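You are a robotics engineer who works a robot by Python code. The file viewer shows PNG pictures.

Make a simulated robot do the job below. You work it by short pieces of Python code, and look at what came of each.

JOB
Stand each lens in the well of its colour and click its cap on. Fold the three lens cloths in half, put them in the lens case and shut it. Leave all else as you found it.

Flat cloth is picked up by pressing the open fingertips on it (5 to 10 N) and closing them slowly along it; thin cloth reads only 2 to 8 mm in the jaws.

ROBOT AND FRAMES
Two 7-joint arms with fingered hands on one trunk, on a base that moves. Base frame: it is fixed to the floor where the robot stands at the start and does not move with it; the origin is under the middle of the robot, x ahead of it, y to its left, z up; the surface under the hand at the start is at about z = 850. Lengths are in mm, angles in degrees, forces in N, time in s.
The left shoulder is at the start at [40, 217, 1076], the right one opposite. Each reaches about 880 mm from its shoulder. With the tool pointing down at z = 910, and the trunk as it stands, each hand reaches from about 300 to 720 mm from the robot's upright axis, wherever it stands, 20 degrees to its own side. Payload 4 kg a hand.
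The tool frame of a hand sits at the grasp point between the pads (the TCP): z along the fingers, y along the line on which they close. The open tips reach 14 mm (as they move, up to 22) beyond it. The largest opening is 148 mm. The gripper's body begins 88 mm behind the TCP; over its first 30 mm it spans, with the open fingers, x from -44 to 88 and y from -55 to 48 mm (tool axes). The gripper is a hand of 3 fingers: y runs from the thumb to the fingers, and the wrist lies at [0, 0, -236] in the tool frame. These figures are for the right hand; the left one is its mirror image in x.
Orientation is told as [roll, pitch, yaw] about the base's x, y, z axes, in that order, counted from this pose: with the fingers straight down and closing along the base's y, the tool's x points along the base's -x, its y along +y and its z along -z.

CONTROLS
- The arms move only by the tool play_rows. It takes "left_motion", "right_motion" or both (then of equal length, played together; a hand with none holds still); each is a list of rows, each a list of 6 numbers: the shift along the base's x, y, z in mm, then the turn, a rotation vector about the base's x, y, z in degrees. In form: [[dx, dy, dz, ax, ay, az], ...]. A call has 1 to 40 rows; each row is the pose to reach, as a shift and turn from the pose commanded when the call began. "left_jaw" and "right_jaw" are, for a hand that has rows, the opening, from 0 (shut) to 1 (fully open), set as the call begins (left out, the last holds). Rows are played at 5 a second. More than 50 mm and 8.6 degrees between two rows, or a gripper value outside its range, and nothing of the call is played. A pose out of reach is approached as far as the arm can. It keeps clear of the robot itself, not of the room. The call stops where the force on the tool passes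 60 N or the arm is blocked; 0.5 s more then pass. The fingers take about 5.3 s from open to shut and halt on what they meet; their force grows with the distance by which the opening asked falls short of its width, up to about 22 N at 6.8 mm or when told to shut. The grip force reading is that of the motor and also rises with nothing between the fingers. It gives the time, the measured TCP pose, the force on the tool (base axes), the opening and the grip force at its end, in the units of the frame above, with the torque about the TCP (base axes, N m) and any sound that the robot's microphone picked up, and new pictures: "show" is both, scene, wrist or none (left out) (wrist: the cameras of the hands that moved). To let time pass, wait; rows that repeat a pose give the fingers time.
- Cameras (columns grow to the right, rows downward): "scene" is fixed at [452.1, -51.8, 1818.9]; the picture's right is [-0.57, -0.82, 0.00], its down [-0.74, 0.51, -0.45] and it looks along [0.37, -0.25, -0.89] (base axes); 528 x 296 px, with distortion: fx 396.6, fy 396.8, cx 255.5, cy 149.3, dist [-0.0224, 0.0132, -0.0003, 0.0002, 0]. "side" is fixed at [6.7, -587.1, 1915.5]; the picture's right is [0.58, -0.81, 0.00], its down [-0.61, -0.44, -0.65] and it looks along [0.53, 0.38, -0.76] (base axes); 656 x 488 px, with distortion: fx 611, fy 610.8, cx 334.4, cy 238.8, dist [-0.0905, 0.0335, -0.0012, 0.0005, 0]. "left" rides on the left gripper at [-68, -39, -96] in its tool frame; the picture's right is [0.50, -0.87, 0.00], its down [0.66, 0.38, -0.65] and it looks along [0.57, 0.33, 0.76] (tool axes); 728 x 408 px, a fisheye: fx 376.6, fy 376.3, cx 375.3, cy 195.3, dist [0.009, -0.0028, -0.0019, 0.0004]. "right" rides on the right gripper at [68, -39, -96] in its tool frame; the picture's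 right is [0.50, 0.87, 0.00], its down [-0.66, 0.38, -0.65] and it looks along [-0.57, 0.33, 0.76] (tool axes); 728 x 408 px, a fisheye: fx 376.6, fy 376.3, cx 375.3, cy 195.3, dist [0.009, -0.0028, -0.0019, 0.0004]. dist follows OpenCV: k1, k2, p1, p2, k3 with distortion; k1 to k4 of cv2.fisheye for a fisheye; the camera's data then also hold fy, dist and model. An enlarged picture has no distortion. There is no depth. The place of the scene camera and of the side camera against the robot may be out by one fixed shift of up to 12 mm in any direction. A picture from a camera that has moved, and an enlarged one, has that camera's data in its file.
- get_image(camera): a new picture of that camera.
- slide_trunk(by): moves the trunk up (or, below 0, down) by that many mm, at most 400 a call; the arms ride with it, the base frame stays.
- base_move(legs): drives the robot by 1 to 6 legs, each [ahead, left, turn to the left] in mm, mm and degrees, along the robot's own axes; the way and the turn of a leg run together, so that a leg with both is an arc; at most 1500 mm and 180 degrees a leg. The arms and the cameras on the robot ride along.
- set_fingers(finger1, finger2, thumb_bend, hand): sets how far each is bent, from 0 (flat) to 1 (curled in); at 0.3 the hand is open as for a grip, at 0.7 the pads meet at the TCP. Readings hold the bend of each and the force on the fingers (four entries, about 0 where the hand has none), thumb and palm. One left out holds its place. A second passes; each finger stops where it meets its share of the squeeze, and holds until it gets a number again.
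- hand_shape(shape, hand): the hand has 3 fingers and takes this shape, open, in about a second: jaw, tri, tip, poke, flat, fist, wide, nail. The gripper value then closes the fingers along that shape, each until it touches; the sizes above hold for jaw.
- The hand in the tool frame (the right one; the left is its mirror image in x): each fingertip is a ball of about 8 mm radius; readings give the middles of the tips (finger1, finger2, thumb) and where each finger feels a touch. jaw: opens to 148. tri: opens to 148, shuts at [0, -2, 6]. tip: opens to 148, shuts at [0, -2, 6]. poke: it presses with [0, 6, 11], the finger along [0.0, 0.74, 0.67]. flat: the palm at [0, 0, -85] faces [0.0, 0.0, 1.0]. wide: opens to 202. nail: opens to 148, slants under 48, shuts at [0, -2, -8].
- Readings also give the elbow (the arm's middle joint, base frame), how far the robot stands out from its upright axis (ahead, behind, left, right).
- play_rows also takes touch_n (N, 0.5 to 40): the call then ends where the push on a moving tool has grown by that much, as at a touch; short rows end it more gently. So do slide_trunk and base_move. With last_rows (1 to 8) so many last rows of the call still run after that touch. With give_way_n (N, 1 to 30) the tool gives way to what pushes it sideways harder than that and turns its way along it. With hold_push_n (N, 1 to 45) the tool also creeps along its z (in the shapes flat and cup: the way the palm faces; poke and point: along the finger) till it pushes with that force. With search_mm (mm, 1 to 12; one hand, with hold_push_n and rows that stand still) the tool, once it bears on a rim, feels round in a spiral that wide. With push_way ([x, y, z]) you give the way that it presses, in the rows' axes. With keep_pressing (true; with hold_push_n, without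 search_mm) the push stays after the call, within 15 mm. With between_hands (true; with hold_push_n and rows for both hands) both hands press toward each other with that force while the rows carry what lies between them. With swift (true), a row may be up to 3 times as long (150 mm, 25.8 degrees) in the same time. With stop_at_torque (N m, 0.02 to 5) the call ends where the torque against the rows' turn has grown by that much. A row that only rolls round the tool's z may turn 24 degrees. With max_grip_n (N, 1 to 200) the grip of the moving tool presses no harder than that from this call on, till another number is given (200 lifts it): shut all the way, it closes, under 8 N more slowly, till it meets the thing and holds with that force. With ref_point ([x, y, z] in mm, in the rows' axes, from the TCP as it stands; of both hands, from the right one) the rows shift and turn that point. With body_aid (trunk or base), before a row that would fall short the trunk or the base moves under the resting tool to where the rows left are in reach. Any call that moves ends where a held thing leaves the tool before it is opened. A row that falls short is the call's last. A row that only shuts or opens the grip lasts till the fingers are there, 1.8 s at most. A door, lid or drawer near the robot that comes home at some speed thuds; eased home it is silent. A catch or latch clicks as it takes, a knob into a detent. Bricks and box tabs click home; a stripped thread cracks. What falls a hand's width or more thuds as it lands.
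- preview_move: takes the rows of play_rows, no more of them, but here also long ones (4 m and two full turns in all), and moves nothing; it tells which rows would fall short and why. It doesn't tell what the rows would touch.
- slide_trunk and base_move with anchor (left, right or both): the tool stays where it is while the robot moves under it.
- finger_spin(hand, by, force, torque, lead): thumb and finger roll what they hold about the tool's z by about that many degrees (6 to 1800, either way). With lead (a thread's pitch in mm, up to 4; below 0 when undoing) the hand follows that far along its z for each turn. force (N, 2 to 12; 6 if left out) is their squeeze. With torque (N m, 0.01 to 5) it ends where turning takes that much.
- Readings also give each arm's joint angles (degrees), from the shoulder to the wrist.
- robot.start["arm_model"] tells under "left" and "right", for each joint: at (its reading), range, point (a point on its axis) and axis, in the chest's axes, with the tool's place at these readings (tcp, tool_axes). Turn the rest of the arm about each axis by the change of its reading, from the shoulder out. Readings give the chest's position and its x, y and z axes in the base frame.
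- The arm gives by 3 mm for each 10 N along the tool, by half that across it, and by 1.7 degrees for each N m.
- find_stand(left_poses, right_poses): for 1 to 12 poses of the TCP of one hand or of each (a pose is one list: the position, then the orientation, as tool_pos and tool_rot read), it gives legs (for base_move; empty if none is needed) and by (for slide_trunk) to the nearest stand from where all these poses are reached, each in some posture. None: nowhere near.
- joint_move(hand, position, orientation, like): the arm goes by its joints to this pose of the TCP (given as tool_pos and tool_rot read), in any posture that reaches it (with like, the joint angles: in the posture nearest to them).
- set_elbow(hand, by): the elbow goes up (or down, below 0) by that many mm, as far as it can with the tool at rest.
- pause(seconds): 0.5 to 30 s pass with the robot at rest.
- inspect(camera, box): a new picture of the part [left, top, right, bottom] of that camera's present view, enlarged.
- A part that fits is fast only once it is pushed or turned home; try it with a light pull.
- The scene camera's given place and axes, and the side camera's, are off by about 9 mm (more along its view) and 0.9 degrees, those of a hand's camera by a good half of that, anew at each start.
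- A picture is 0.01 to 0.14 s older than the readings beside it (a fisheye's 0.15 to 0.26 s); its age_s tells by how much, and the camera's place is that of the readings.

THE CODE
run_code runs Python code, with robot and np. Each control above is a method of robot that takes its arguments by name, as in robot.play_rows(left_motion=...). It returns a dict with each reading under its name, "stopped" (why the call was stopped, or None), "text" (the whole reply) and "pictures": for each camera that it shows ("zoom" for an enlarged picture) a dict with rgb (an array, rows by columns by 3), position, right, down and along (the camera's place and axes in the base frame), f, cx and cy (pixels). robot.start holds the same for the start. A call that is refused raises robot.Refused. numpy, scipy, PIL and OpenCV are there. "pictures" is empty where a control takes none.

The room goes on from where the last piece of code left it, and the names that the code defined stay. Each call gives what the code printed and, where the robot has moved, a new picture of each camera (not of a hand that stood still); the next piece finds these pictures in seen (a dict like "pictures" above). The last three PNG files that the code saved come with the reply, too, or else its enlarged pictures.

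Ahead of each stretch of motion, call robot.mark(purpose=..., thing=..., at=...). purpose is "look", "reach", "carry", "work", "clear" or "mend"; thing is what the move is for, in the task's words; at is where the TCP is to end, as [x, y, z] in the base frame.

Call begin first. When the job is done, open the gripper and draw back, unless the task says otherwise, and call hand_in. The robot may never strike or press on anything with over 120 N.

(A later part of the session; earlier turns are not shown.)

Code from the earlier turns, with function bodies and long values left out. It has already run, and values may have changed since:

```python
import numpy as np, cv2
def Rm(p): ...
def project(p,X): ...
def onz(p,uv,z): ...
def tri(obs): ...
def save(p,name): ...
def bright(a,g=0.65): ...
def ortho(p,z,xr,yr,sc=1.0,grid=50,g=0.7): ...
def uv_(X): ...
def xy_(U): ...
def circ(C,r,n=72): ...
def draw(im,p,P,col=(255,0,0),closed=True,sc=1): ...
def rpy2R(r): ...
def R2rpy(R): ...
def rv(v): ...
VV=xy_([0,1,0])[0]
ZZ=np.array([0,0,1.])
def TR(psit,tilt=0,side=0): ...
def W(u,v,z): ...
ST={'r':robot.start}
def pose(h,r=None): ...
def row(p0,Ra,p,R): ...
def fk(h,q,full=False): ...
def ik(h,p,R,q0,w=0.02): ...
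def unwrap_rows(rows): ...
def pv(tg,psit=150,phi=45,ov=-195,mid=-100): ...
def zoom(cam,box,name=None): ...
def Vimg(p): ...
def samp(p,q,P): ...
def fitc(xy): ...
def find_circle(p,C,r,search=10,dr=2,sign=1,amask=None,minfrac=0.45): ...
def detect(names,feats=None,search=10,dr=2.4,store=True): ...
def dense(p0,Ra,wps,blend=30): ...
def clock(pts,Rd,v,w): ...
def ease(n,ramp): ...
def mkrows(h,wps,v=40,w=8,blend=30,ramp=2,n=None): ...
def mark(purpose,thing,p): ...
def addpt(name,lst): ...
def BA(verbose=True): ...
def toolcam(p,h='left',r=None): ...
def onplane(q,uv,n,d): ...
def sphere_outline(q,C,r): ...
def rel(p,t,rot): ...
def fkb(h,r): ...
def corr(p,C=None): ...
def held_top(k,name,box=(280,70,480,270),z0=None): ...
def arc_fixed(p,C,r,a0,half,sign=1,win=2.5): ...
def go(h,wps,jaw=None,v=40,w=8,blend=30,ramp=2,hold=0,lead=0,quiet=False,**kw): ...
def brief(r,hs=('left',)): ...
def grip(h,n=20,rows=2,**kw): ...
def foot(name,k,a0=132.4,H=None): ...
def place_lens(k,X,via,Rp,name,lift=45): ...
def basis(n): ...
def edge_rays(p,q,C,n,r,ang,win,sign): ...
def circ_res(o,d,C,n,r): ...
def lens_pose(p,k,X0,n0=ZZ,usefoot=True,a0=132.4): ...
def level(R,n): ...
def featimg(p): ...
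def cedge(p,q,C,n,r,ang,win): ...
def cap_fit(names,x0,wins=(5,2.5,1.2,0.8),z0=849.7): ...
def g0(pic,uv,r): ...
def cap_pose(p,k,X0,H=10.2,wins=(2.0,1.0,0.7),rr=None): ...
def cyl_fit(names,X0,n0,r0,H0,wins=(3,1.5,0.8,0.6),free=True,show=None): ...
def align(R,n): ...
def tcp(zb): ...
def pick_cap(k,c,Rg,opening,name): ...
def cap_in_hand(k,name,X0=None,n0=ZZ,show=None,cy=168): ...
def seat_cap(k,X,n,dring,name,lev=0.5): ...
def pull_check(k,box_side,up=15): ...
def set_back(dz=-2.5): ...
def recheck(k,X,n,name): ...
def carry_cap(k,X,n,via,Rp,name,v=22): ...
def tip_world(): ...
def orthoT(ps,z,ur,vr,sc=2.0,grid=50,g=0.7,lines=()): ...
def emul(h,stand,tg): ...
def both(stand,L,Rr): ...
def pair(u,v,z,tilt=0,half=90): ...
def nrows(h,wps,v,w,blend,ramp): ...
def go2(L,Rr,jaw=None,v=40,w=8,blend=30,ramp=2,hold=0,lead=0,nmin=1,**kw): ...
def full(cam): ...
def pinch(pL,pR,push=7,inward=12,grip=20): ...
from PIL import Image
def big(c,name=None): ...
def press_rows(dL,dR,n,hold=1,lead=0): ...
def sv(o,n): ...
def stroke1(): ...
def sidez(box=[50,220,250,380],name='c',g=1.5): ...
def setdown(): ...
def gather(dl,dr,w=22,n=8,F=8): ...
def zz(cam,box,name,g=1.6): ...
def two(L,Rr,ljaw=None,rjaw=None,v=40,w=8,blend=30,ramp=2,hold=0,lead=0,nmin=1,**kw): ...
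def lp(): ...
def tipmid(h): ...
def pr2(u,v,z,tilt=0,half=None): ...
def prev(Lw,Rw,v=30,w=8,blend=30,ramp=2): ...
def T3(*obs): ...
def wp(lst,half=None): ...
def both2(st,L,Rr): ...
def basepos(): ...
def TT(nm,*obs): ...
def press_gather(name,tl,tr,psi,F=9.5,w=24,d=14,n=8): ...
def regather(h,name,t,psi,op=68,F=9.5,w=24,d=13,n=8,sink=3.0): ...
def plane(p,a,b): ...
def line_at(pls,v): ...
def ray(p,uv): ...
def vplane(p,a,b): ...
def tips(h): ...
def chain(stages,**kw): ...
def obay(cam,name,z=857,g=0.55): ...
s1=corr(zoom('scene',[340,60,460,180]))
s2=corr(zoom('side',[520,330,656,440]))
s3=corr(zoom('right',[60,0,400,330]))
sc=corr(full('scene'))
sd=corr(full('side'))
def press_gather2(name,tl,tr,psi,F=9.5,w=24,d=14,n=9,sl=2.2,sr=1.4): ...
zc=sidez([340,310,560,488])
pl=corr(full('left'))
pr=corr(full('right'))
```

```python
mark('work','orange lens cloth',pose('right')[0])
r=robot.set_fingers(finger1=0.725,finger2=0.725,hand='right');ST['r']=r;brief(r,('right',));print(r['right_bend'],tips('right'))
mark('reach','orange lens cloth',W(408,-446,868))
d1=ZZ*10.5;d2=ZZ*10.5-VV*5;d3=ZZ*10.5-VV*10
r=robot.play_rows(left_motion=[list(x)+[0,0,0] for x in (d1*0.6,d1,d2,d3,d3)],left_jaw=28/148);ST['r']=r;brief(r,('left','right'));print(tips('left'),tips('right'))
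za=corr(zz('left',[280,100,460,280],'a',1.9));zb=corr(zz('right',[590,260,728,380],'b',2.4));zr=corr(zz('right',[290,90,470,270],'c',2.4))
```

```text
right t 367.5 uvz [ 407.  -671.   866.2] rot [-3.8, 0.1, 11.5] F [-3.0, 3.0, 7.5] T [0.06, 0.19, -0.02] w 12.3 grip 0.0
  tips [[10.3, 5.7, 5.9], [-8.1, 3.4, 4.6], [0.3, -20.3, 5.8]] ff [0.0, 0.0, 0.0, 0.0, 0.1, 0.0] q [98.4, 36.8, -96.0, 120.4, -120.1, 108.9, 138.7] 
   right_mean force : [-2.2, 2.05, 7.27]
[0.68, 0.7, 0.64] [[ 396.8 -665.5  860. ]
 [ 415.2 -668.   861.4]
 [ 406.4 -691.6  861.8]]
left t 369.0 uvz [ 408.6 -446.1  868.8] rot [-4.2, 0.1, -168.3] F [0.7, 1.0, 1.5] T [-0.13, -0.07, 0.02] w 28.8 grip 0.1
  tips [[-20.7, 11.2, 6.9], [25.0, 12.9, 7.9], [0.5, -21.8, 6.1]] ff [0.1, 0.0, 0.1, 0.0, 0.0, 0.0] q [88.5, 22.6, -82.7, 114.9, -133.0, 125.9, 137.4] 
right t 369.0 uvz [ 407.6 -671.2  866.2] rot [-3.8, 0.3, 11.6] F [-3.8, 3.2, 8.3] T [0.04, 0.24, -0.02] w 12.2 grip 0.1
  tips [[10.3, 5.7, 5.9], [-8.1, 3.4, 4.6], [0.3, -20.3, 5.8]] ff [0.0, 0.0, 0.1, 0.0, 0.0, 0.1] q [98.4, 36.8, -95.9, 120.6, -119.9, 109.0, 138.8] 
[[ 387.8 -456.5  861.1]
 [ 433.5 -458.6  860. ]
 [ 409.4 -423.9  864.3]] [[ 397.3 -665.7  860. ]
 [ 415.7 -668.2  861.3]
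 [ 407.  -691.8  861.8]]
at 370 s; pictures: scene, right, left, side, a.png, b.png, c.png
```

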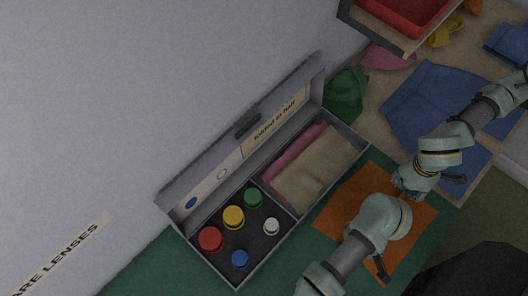

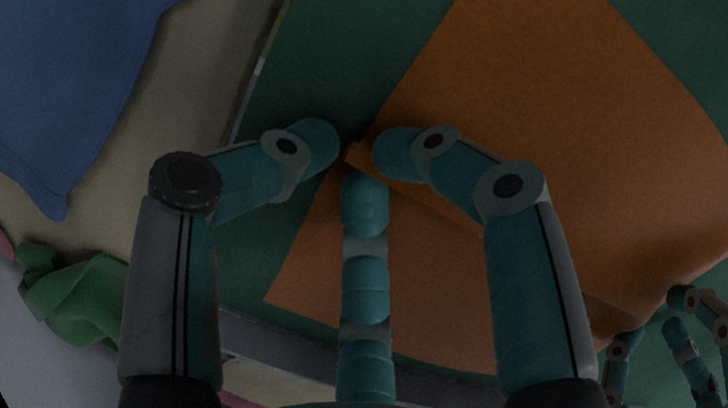

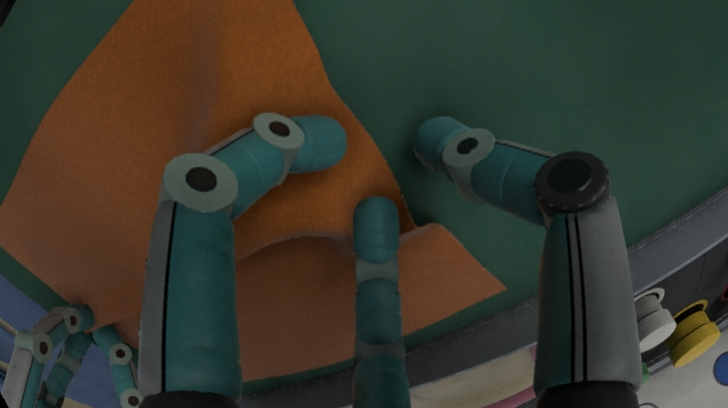

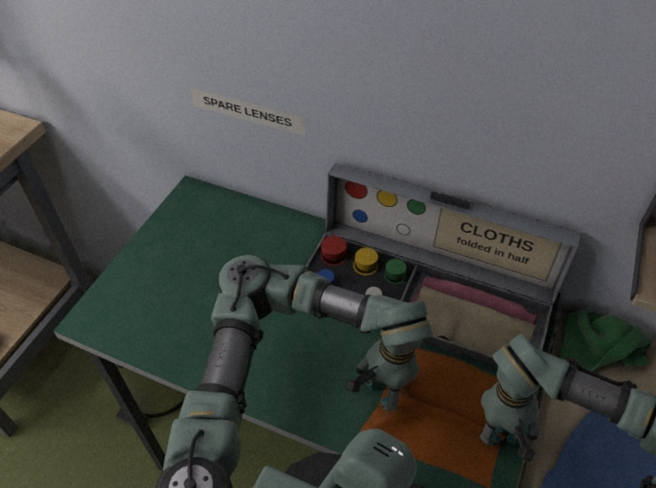

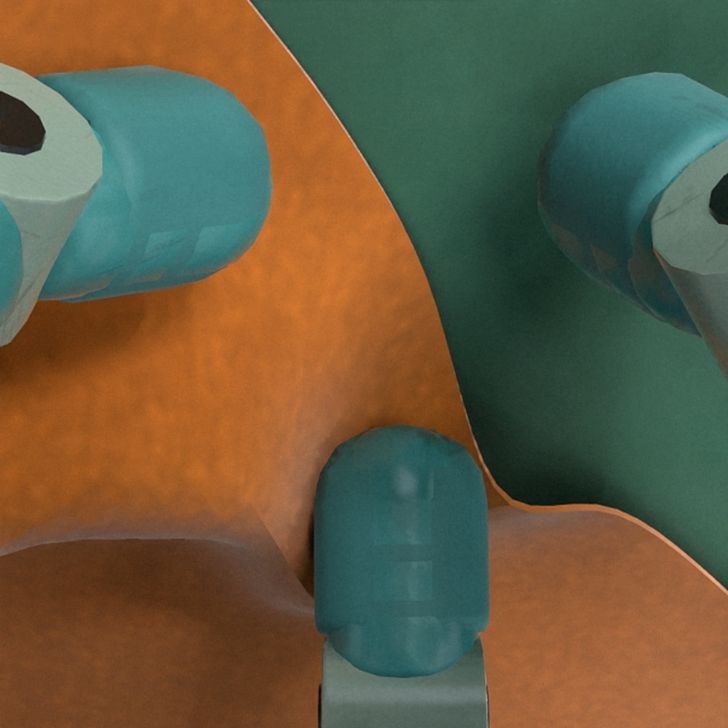

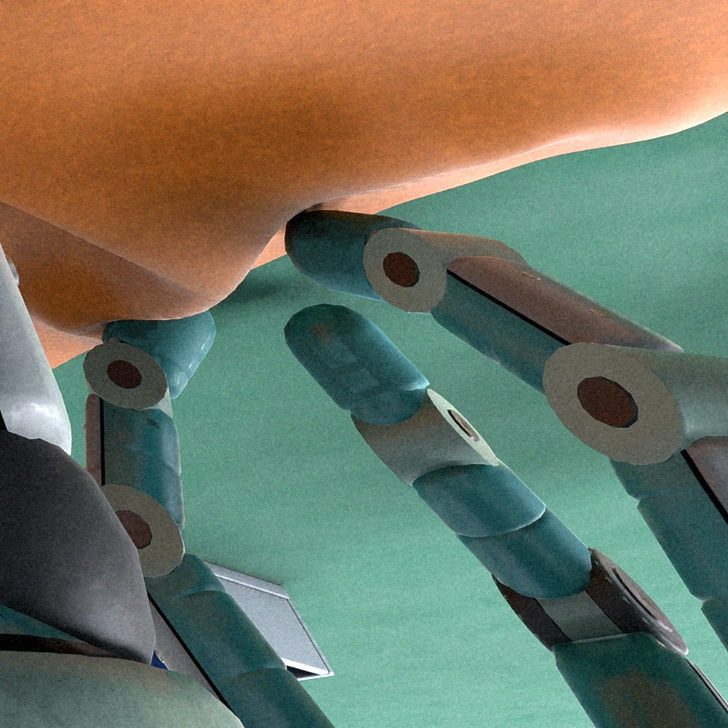

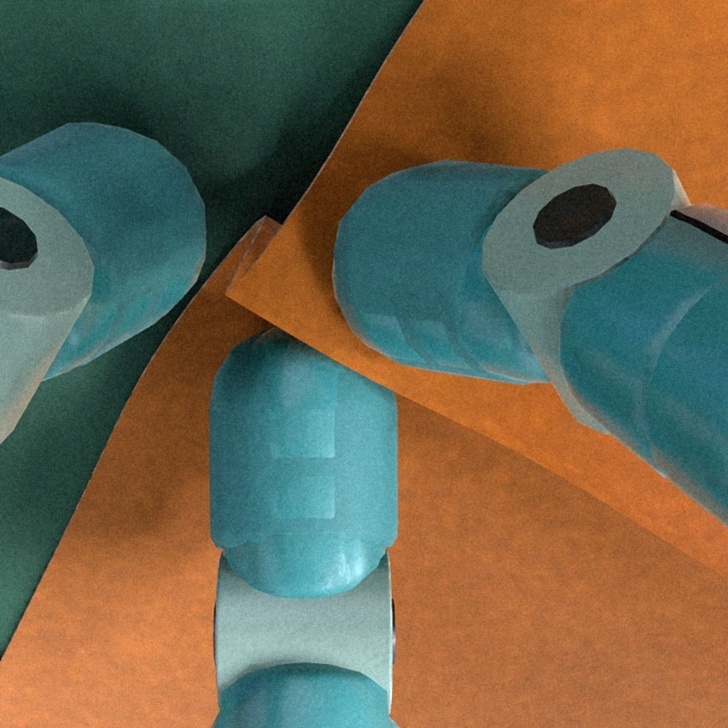

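```python
mark('mend','orange lens cloth',W(412,-430,893))
go('left',[(W(408.6,-446,890),TR(179,0,4),6),(W(412,-430,896),TR(179,0,4))],jaw=60,v=9,ramp=1,blend=6,hold=4)
big('left');zb=corr(zz('right',[520,200,728,380],'b',2.4))
sv(orthoT([full('left')],854,(270,560),(-690,-390),2.5,50,0.55),'c')
```

```text
left t 372.2 uvz [ 411.5 -430.1  895.1] rot [-4.2, -0.1, -168.9] F [0.1, -0.4, 0.3] T [0.04, 0.01, 0.01] w 59.5 grip 0.0
  tips [[-32.9, 19.5, 6.1], [33.1, 19.5, 5.8], [-0.4, -38.5, 5.6]] ff [0.0, 0.1, 0.0, 0.0, 0.0, 0.1] q [91.8, 25.0, -81.6, 114.9, -130.2, 127.4, 134.1] 
   left_mean force : [0.0, -0.28, 0.21]
at 372 s; pictures: scene, left, side, v_left.png, b.png, c.png
```

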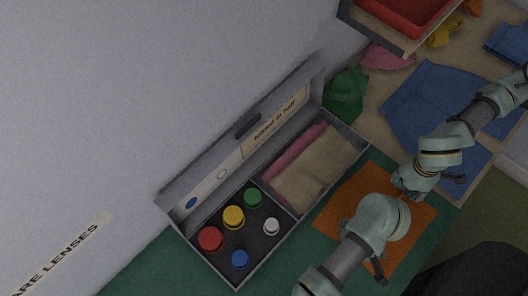

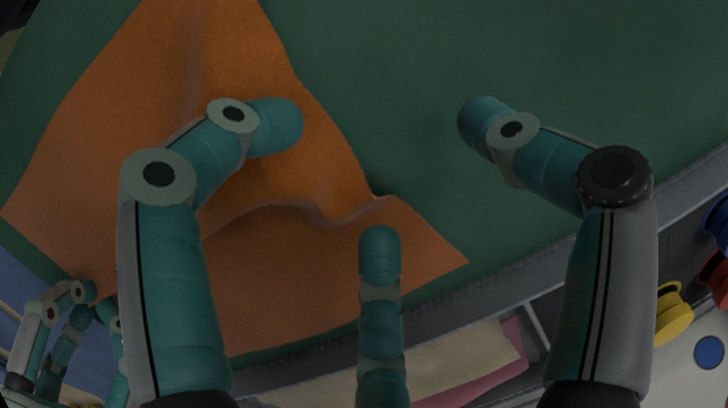

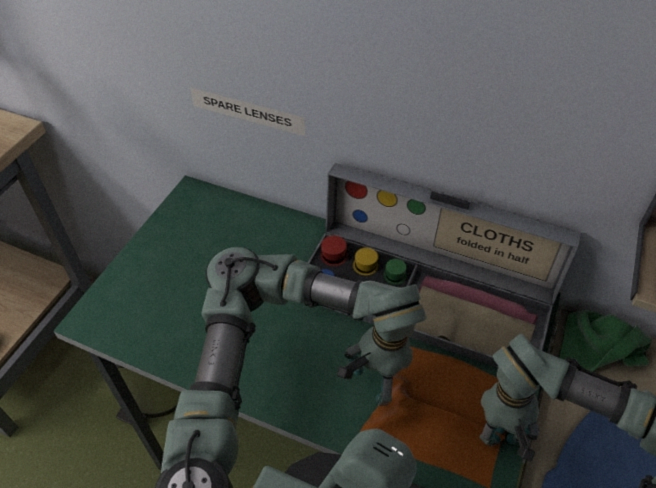

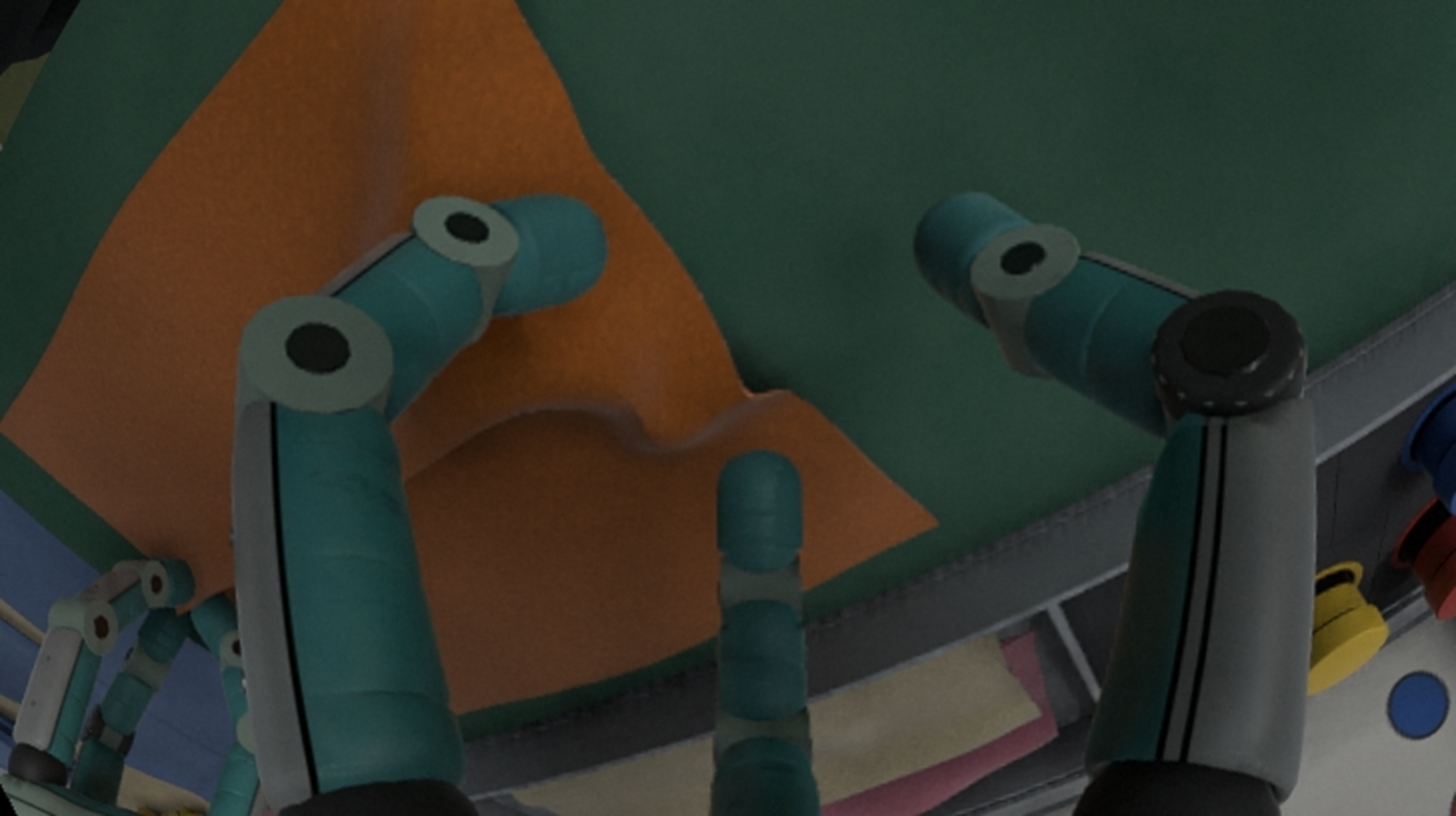

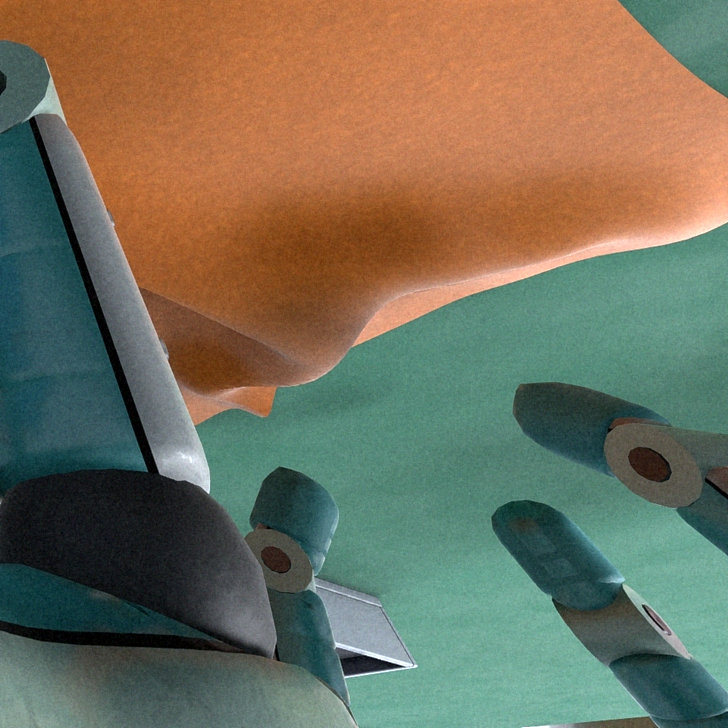

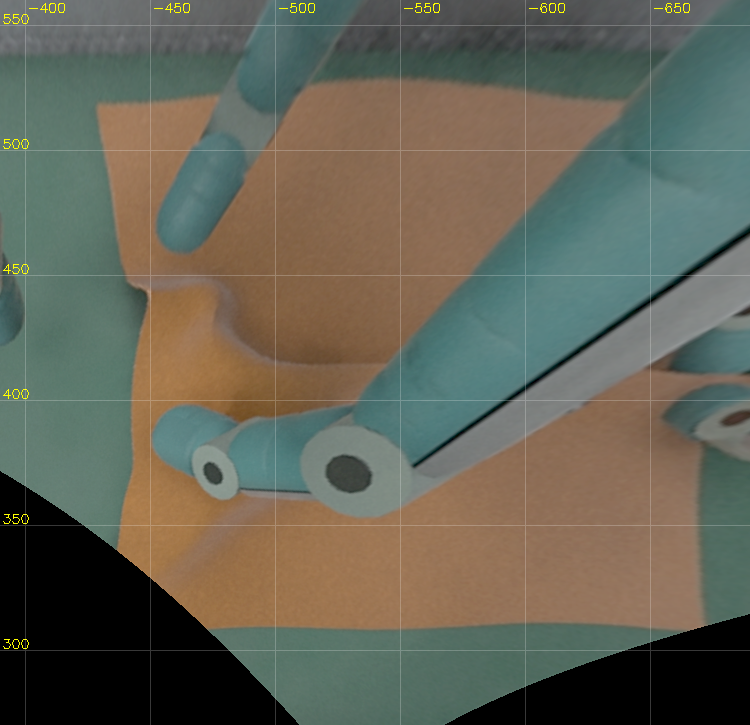

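```python
def lp2():
    R=TR(180,0,5);t=W(404,-444.5,868.2)
    mark('reach','orange lens cloth',t)
    go('left',[(t+ZZ*14,R,6),(t,R)],jaw=56,v=9,blend=6,quiet=True)
    r=robot.play_rows(left_motion=[[0]*6]*4,hold_push_n=8.5);ST['r']=r;brief(r,('left',));print(tips('left'))
    mark('work','orange lens cloth',t+VV*3)
    n=6
    rows=[list((VV*3-ZZ*1.5)*min(1,(i+1)/n))+[0,0,0] for i in range(n+1)]
    r=robot.play_rows(left_motion=rows,left_jaw=24/148,hold_push_n=8.5);ST['r']=r;brief(r,('left',));print(tips('left'))
lp2()
big('left');za=corr(zz('left',[280,100,460,280],'a',1.9));zb=corr(zz('right',[590,260,728,380],'b',2.4))
```

```text
left t 375.3 uvz [ 404.9 -445.8  867.1] rot [-4.3, 0.1, -167.7] F [-0.3, -0.1, 8.9] T [-0.12, -0.16, 0.02] w 55.4 grip 0.0
  tips [[-32.0, 17.9, 5.9], [30.1, 16.9, 6.5], [0.6, -35.9, 6.5]] ff [0.5, 0.1, 0.1, 0.0, 0.0, 0.0] q [88.2, 22.7, -82.7, 115.5, -133.1, 125.9, 138.5] [[-28.9, 22.4, 15.4], None, None]
   left_mean force : [-0.11, -0.52, 7.24]
[[ 372.9 -463.2  859.8]
 [ 435.  -462.3  859.4]
 [ 405.6 -409.6  863.3]]
left t 378.3 uvz [ 404.  -441.6  864.4] rot [-4.5, -0.2, -167.7] F [-1.2, 1.7, 13.6] T [-0.04, 0.04, 0.02] w 23.8 grip 0.0
  tips [[-15.3, 8.8, 4.4], [12.3, 7.6, 4.0], [-0.5, -23.9, 7.8]] ff [1.4, 0.0, 0.0, 0.0, 0.6, 0.0] q [88.0, 23.2, -83.0, 115.6, -133.1, 125.9, 138.2] [[-10.2, 12.2, 12.3], None, [3.6, -26.1, 15.9]]
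[[ 388.7 -450.   859.4]
 [ 416.3 -448.8  859.8]
 [ 403.5 -417.1  858.5]]
at 378 s; pictures: scene, left, side, v_left.png, a.png, b.png
```

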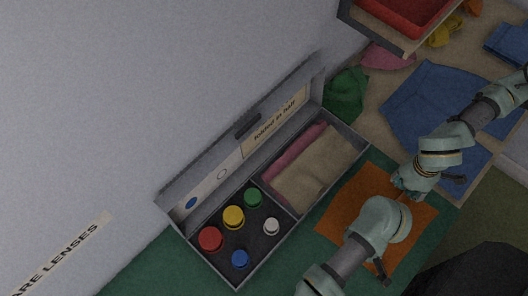

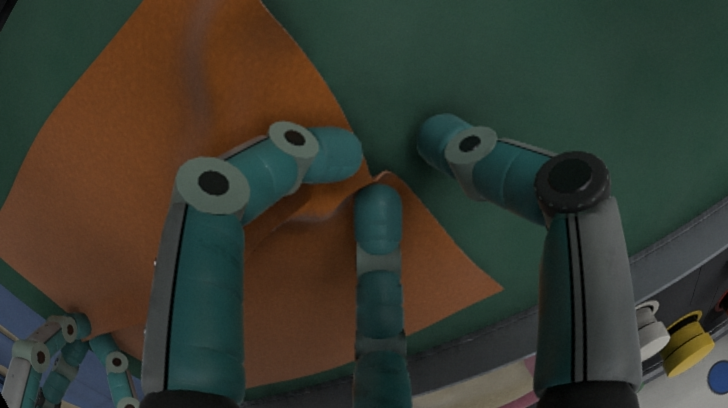

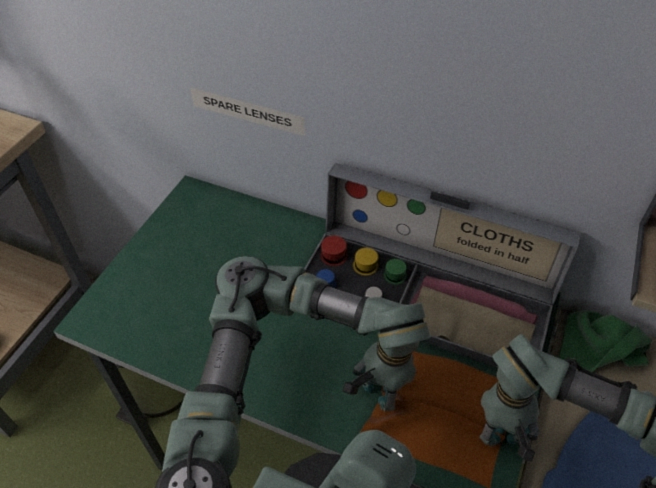

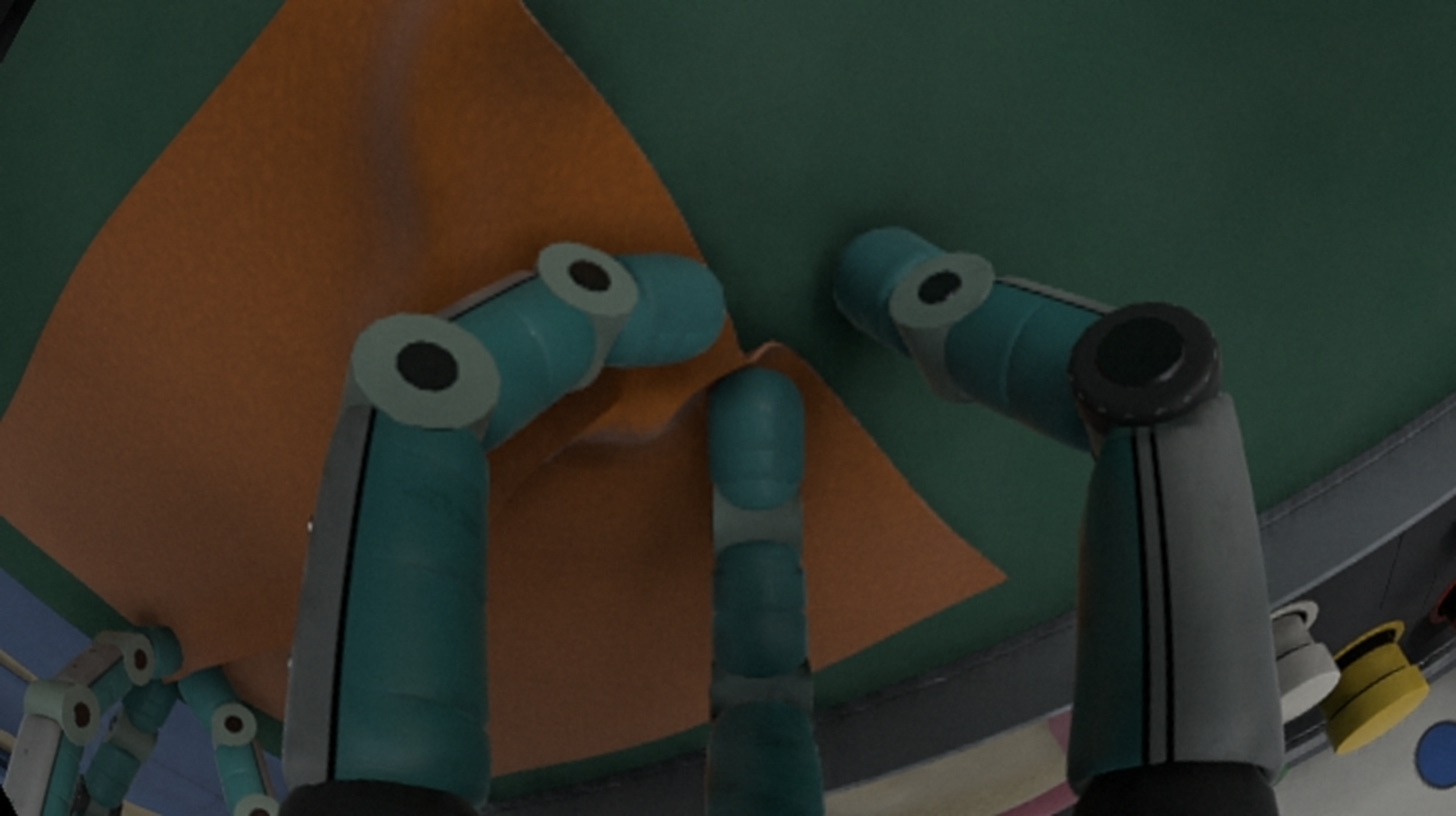

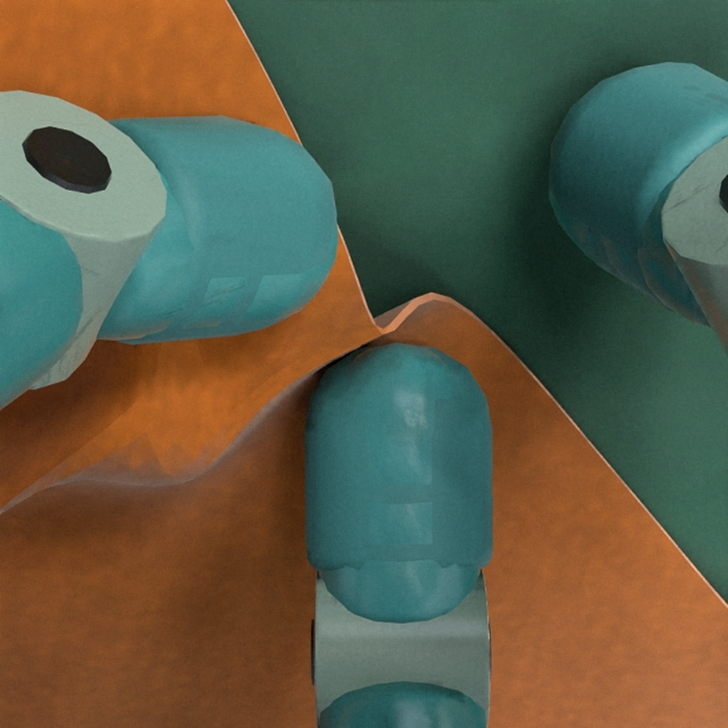

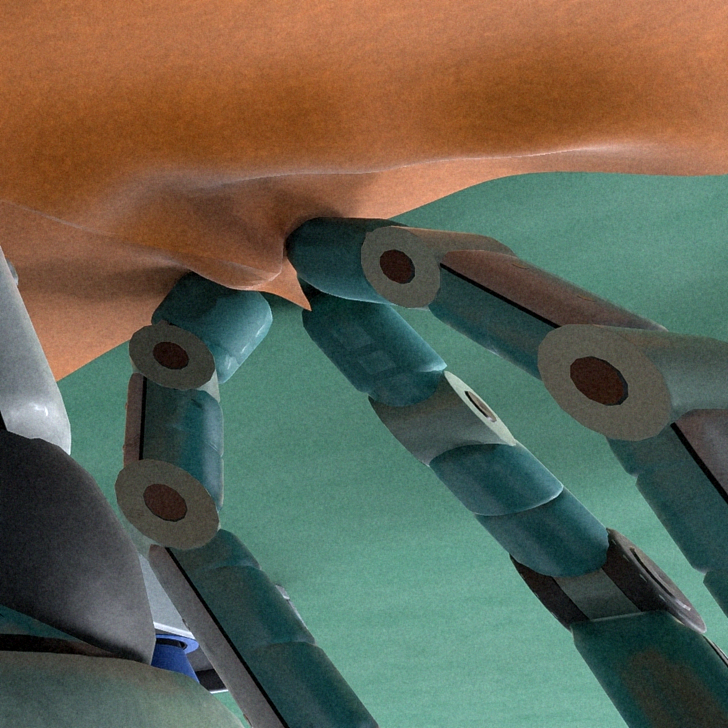

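```python
pl=corr(full('left'))
print('BL',uv_(onz(pl,(502,288),852))[0].round(1));TT('crest end',(za,(383,332)),(zb,(309,308)))
mark('mend','orange lens cloth',W(404,-442,880))
r=robot.play_rows(left_motion=[list(ZZ*x)+[0,0,0] for x in (9,18,22,22,22)]);ST['r']=r;brief(r,('left',));print(tips('left'))
big('left');za=corr(zz('left',[260,80,460,280],'a',1.9));zb=corr(zz('right',[560,230,728,380],'b',2.4))
```

```text
BL [ 507.9 -424.6  852. ]
crest end [ 402.3 -443.2  862.2] [0.1, 0.1]
left t 379.5 uvz [ 403.7 -441.8  881.3] rot [-4.7, -0.3, -167.7] F [0.2, -0.2, -0.3] T [0.02, 0.04, 0.01] w 24.6 grip 0.0
  tips [[-18.4, 10.2, 6.1], [18.4, 10.2, 5.5], [0.8, -20.0, 5.6]] ff [0.1, 0.0, 0.0, 0.0, 0.0, 0.0] q [90.1, 23.0, -82.2, 115.5, -131.4, 127.3, 137.7] 
   left_mean force : [-0.21, 0.01, -0.38]
[[ 385.3 -451.4  874.5]
 [ 422.1 -451.6  874.9]
 [ 404.6 -421.4  877.4]]
at 380 s; pictures: scene, left, side, v_left.png, a.png, b.png
```

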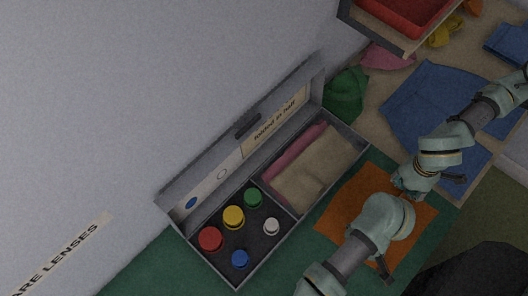

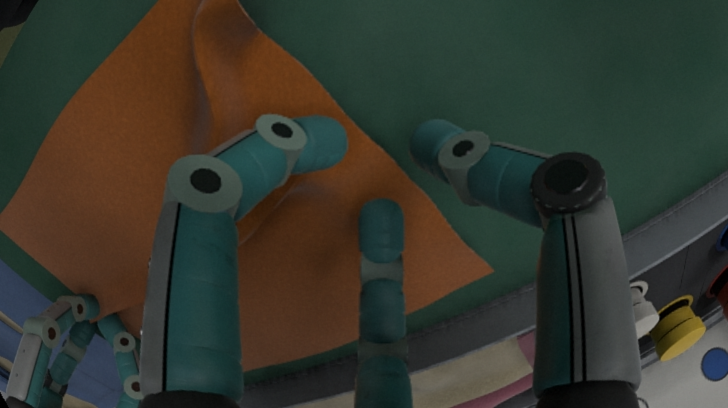

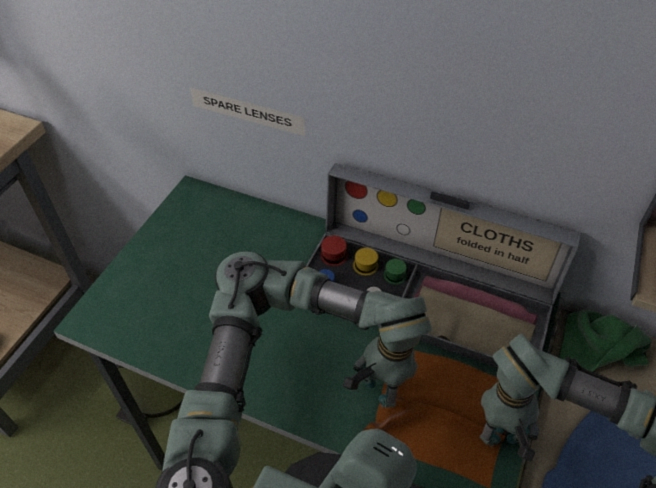

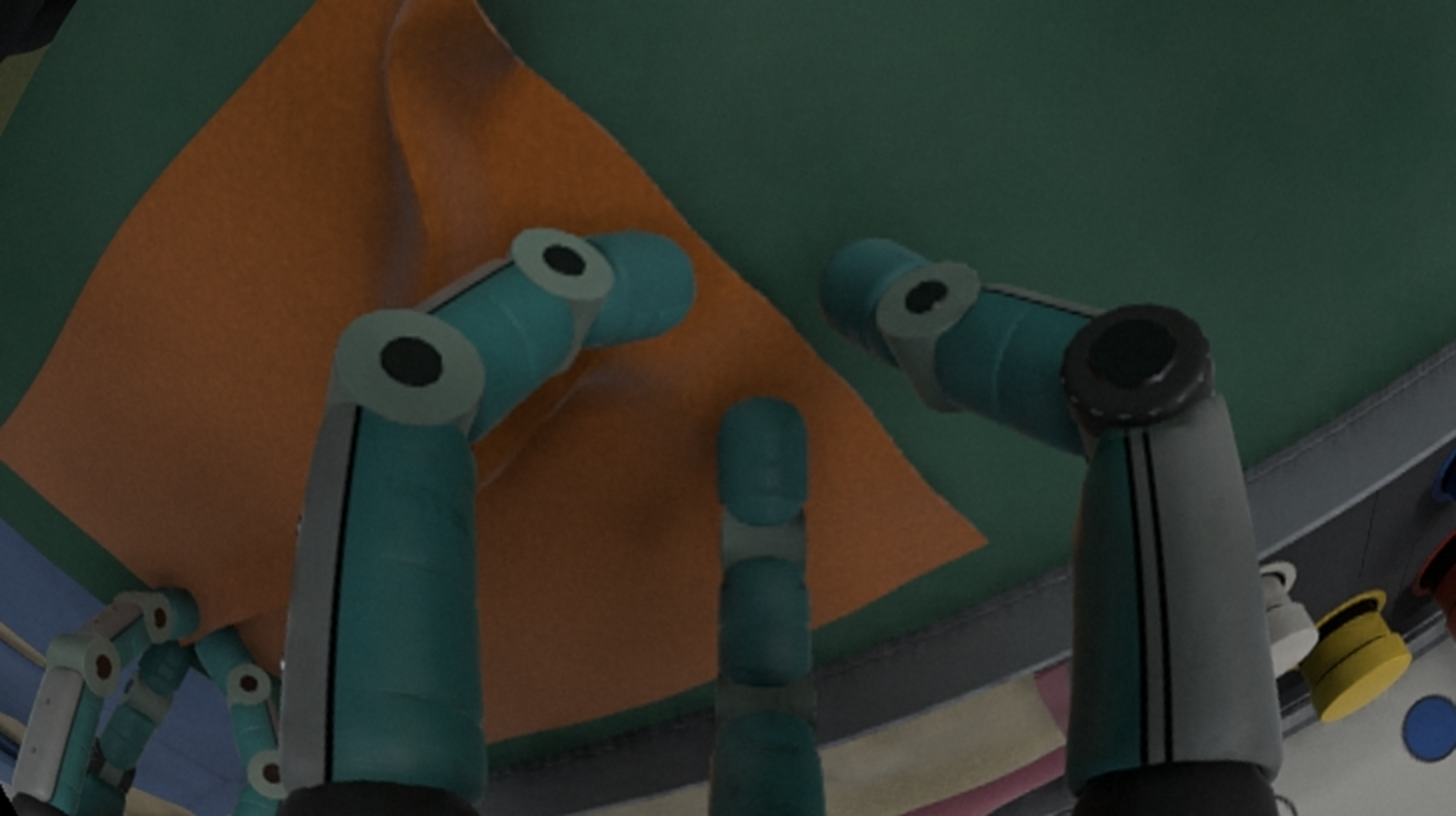

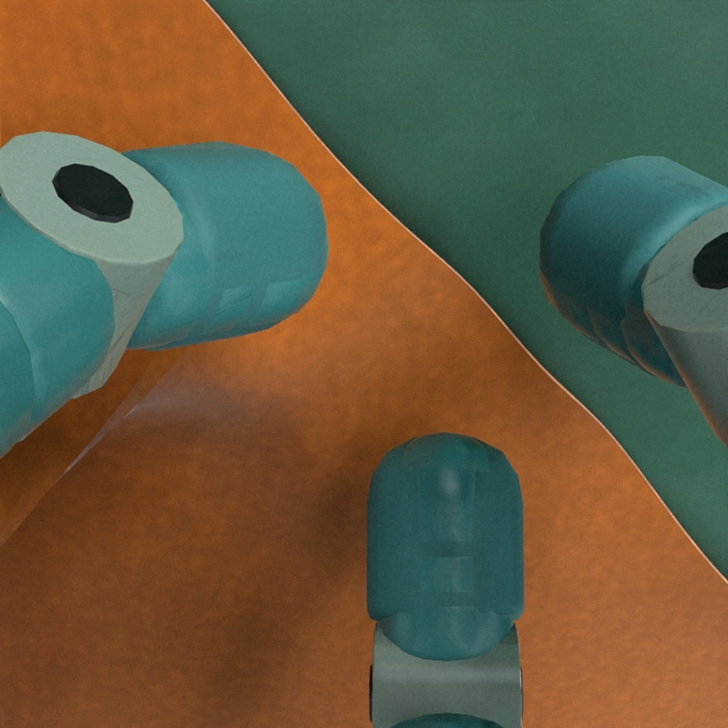

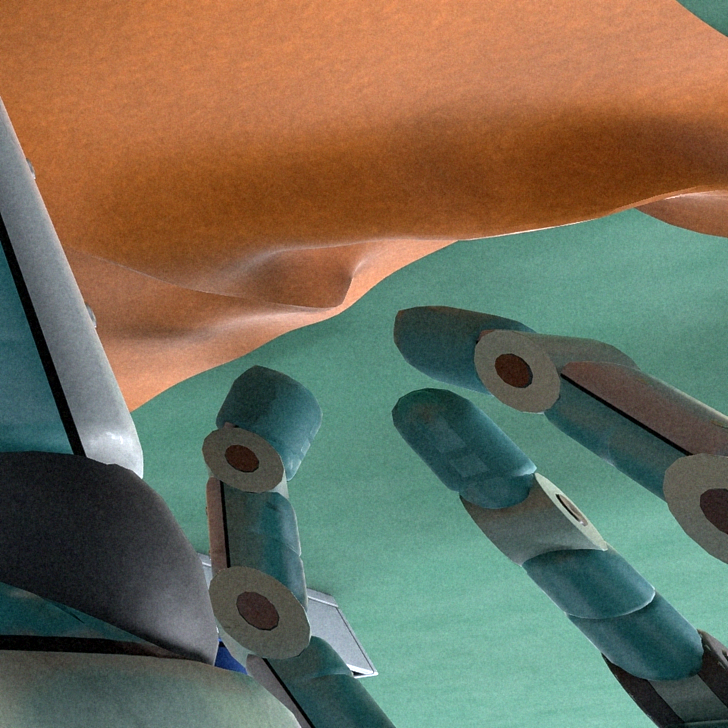

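```python
mark('mend','orange lens cloth',W(408,-703,872))
two([(W(405,-443,895),TR(180,0,5),6),(W(408,-452,897),TR(180,0,5))],[(W(407.6,-673,876),TR(-1,0,-4),3),(W(408,-704,876),TR(-1,0,-4))],ljaw=72,v=6,ramp=1,blend=4,hold=3)
print(tips('right'))
big('left');zb=corr(zz('right',[520,200,728,380],'b',2.4))
sv(orthoT([full('left')],854,(270,560),(-720,-400),2.5,50,0.55),'c')
```

```text
left t 382.7 uvz [ 408.1 -451.6  897.3] rot [-5.1, 0.0, -167.7] F [-0.1, -0.2, 0.3] T [0.02, -0.03, 0.0] w 71.5 grip 0.1
  tips [[-38.0, 22.5, 6.0], [38.2, 21.6, 5.2], [-0.2, -44.1, 5.9]] ff [0.2, 0.1, 0.0, 0.1, 0.0, 0.1] q [92.2, 21.2, -81.8, 113.7, -130.4, 128.4, 137.2] 
right t 382.7 uvz [ 409.4 -706.6  872.5] rot [-4.3, -0.2, 11.1] F [0.3, 0.6, 0.2] T [-0.06, 0.04, 0.01] w 10.3 grip 0.0
  tips [[7.9, 3.8, 5.8], [-8.9, 1.0, 5.2], [0.3, -20.3, 5.8]] ff [0.0, 0.0, 0.0, 0.0, 0.0, 0.0] q [100.3, 41.9, -96.9, 121.9, -120.1, 109.7, 134.9] 
   left_mean force : [-0.3, 0.25, 0.02]
   right_mean force : [0.45, 0.39, 0.22]
[[ 401.6 -703.1  866.4]
 [ 418.3 -706.2  867.3]
 [ 408.7 -727.3  868.2]]
at 383 s; pictures: scene, right, left, side, v_left.png, b.png, c.png
```

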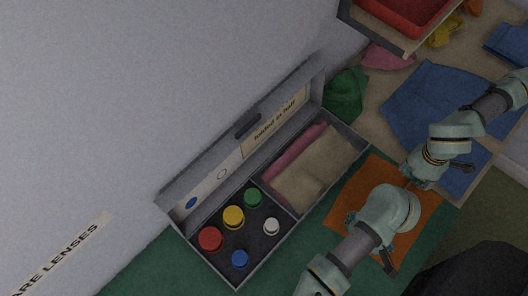

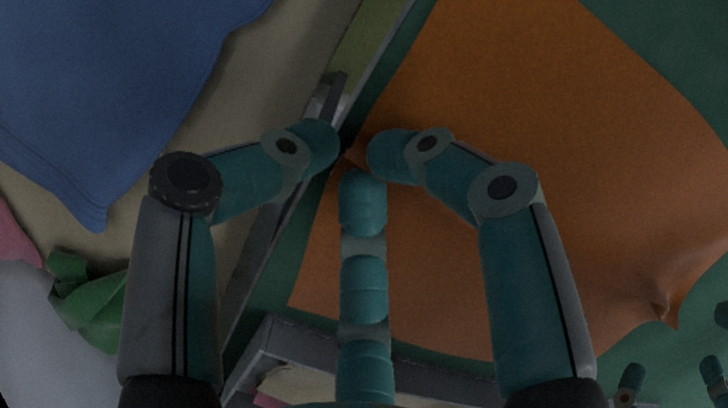

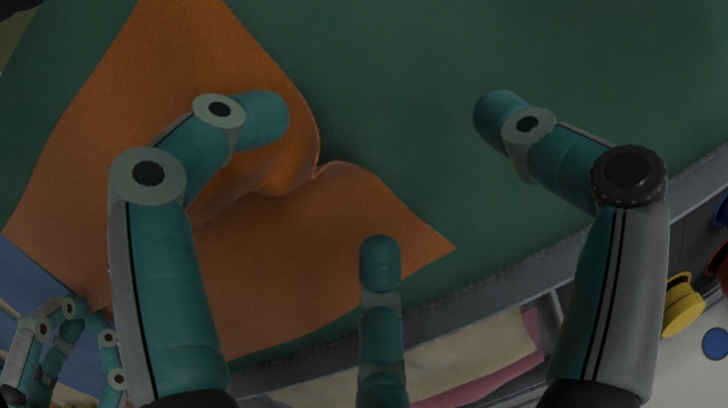

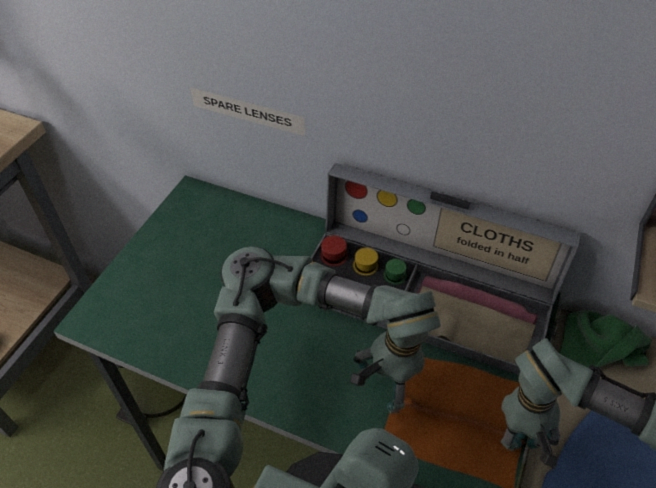

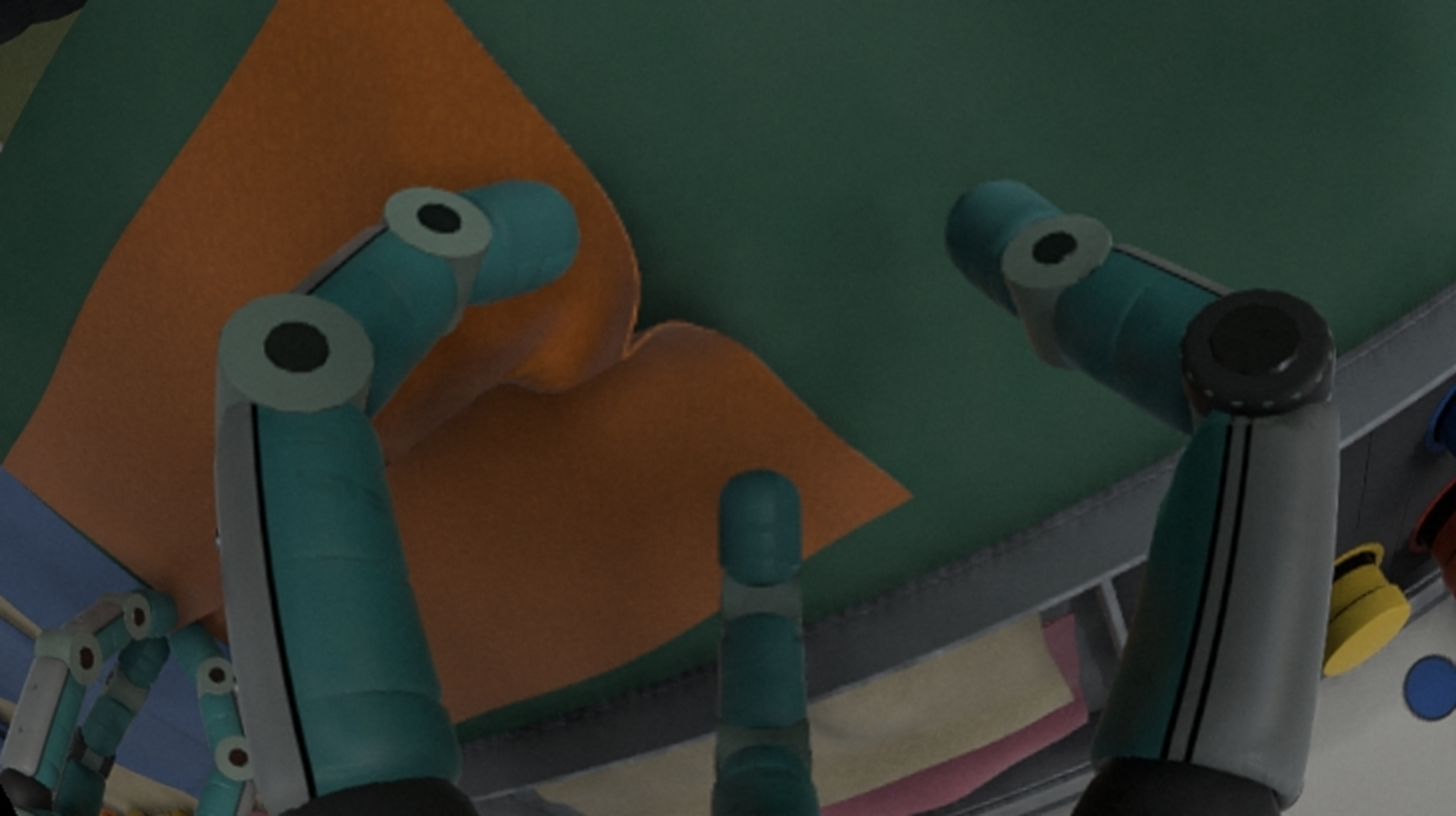

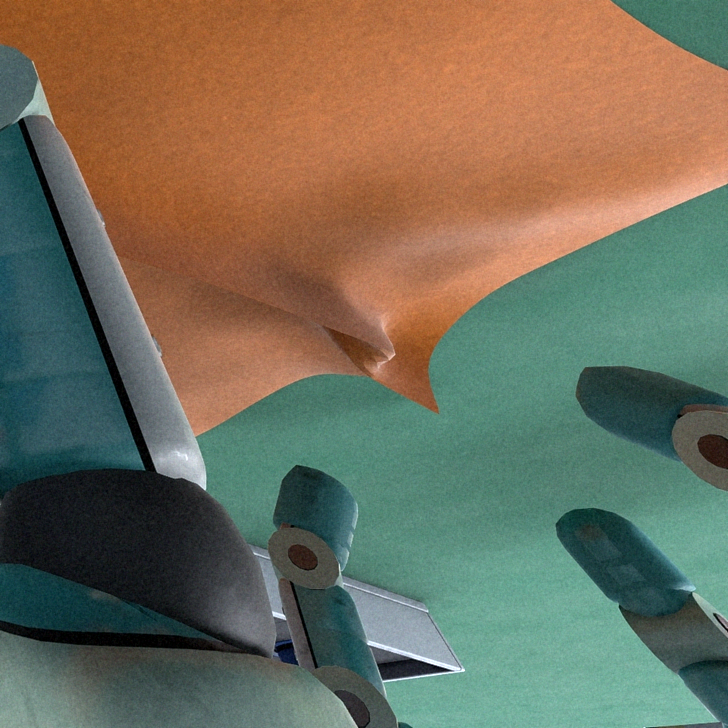

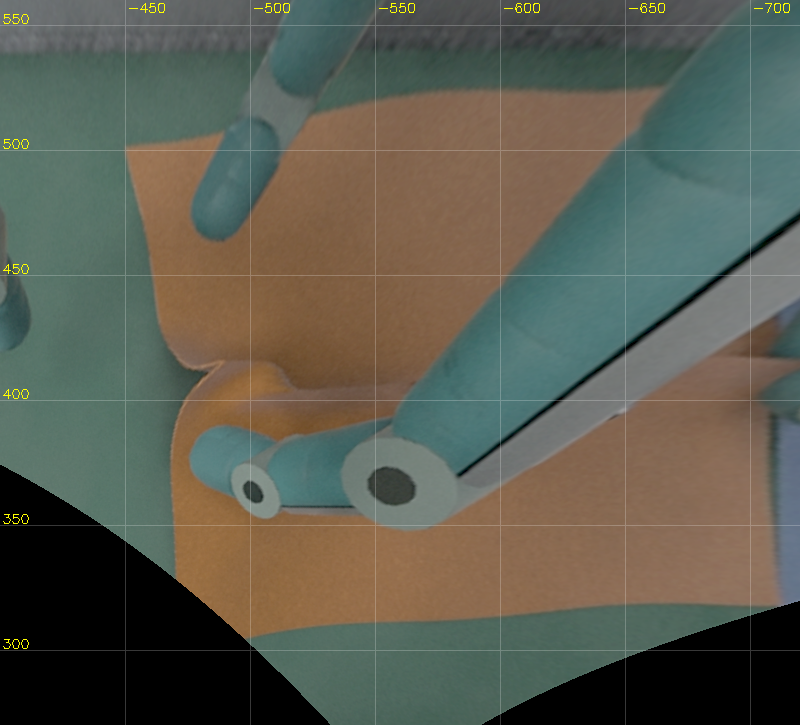

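```python
za=corr(zz('left',[220,100,380,260],'a',2.0));pl=corr(full('left'));zs=corr(zz('side',[380,370,460,430],'c',2.2));zb=corr(zz('right',[630,270,710,350],'b',2.4))
print('BL',uv_(onz(pl,(456,248),852))[0].round(1))
```

```text
BL [ 503.5 -450.5  852. ]
at 383 s; pictures: a.png, c.png, b.png
```

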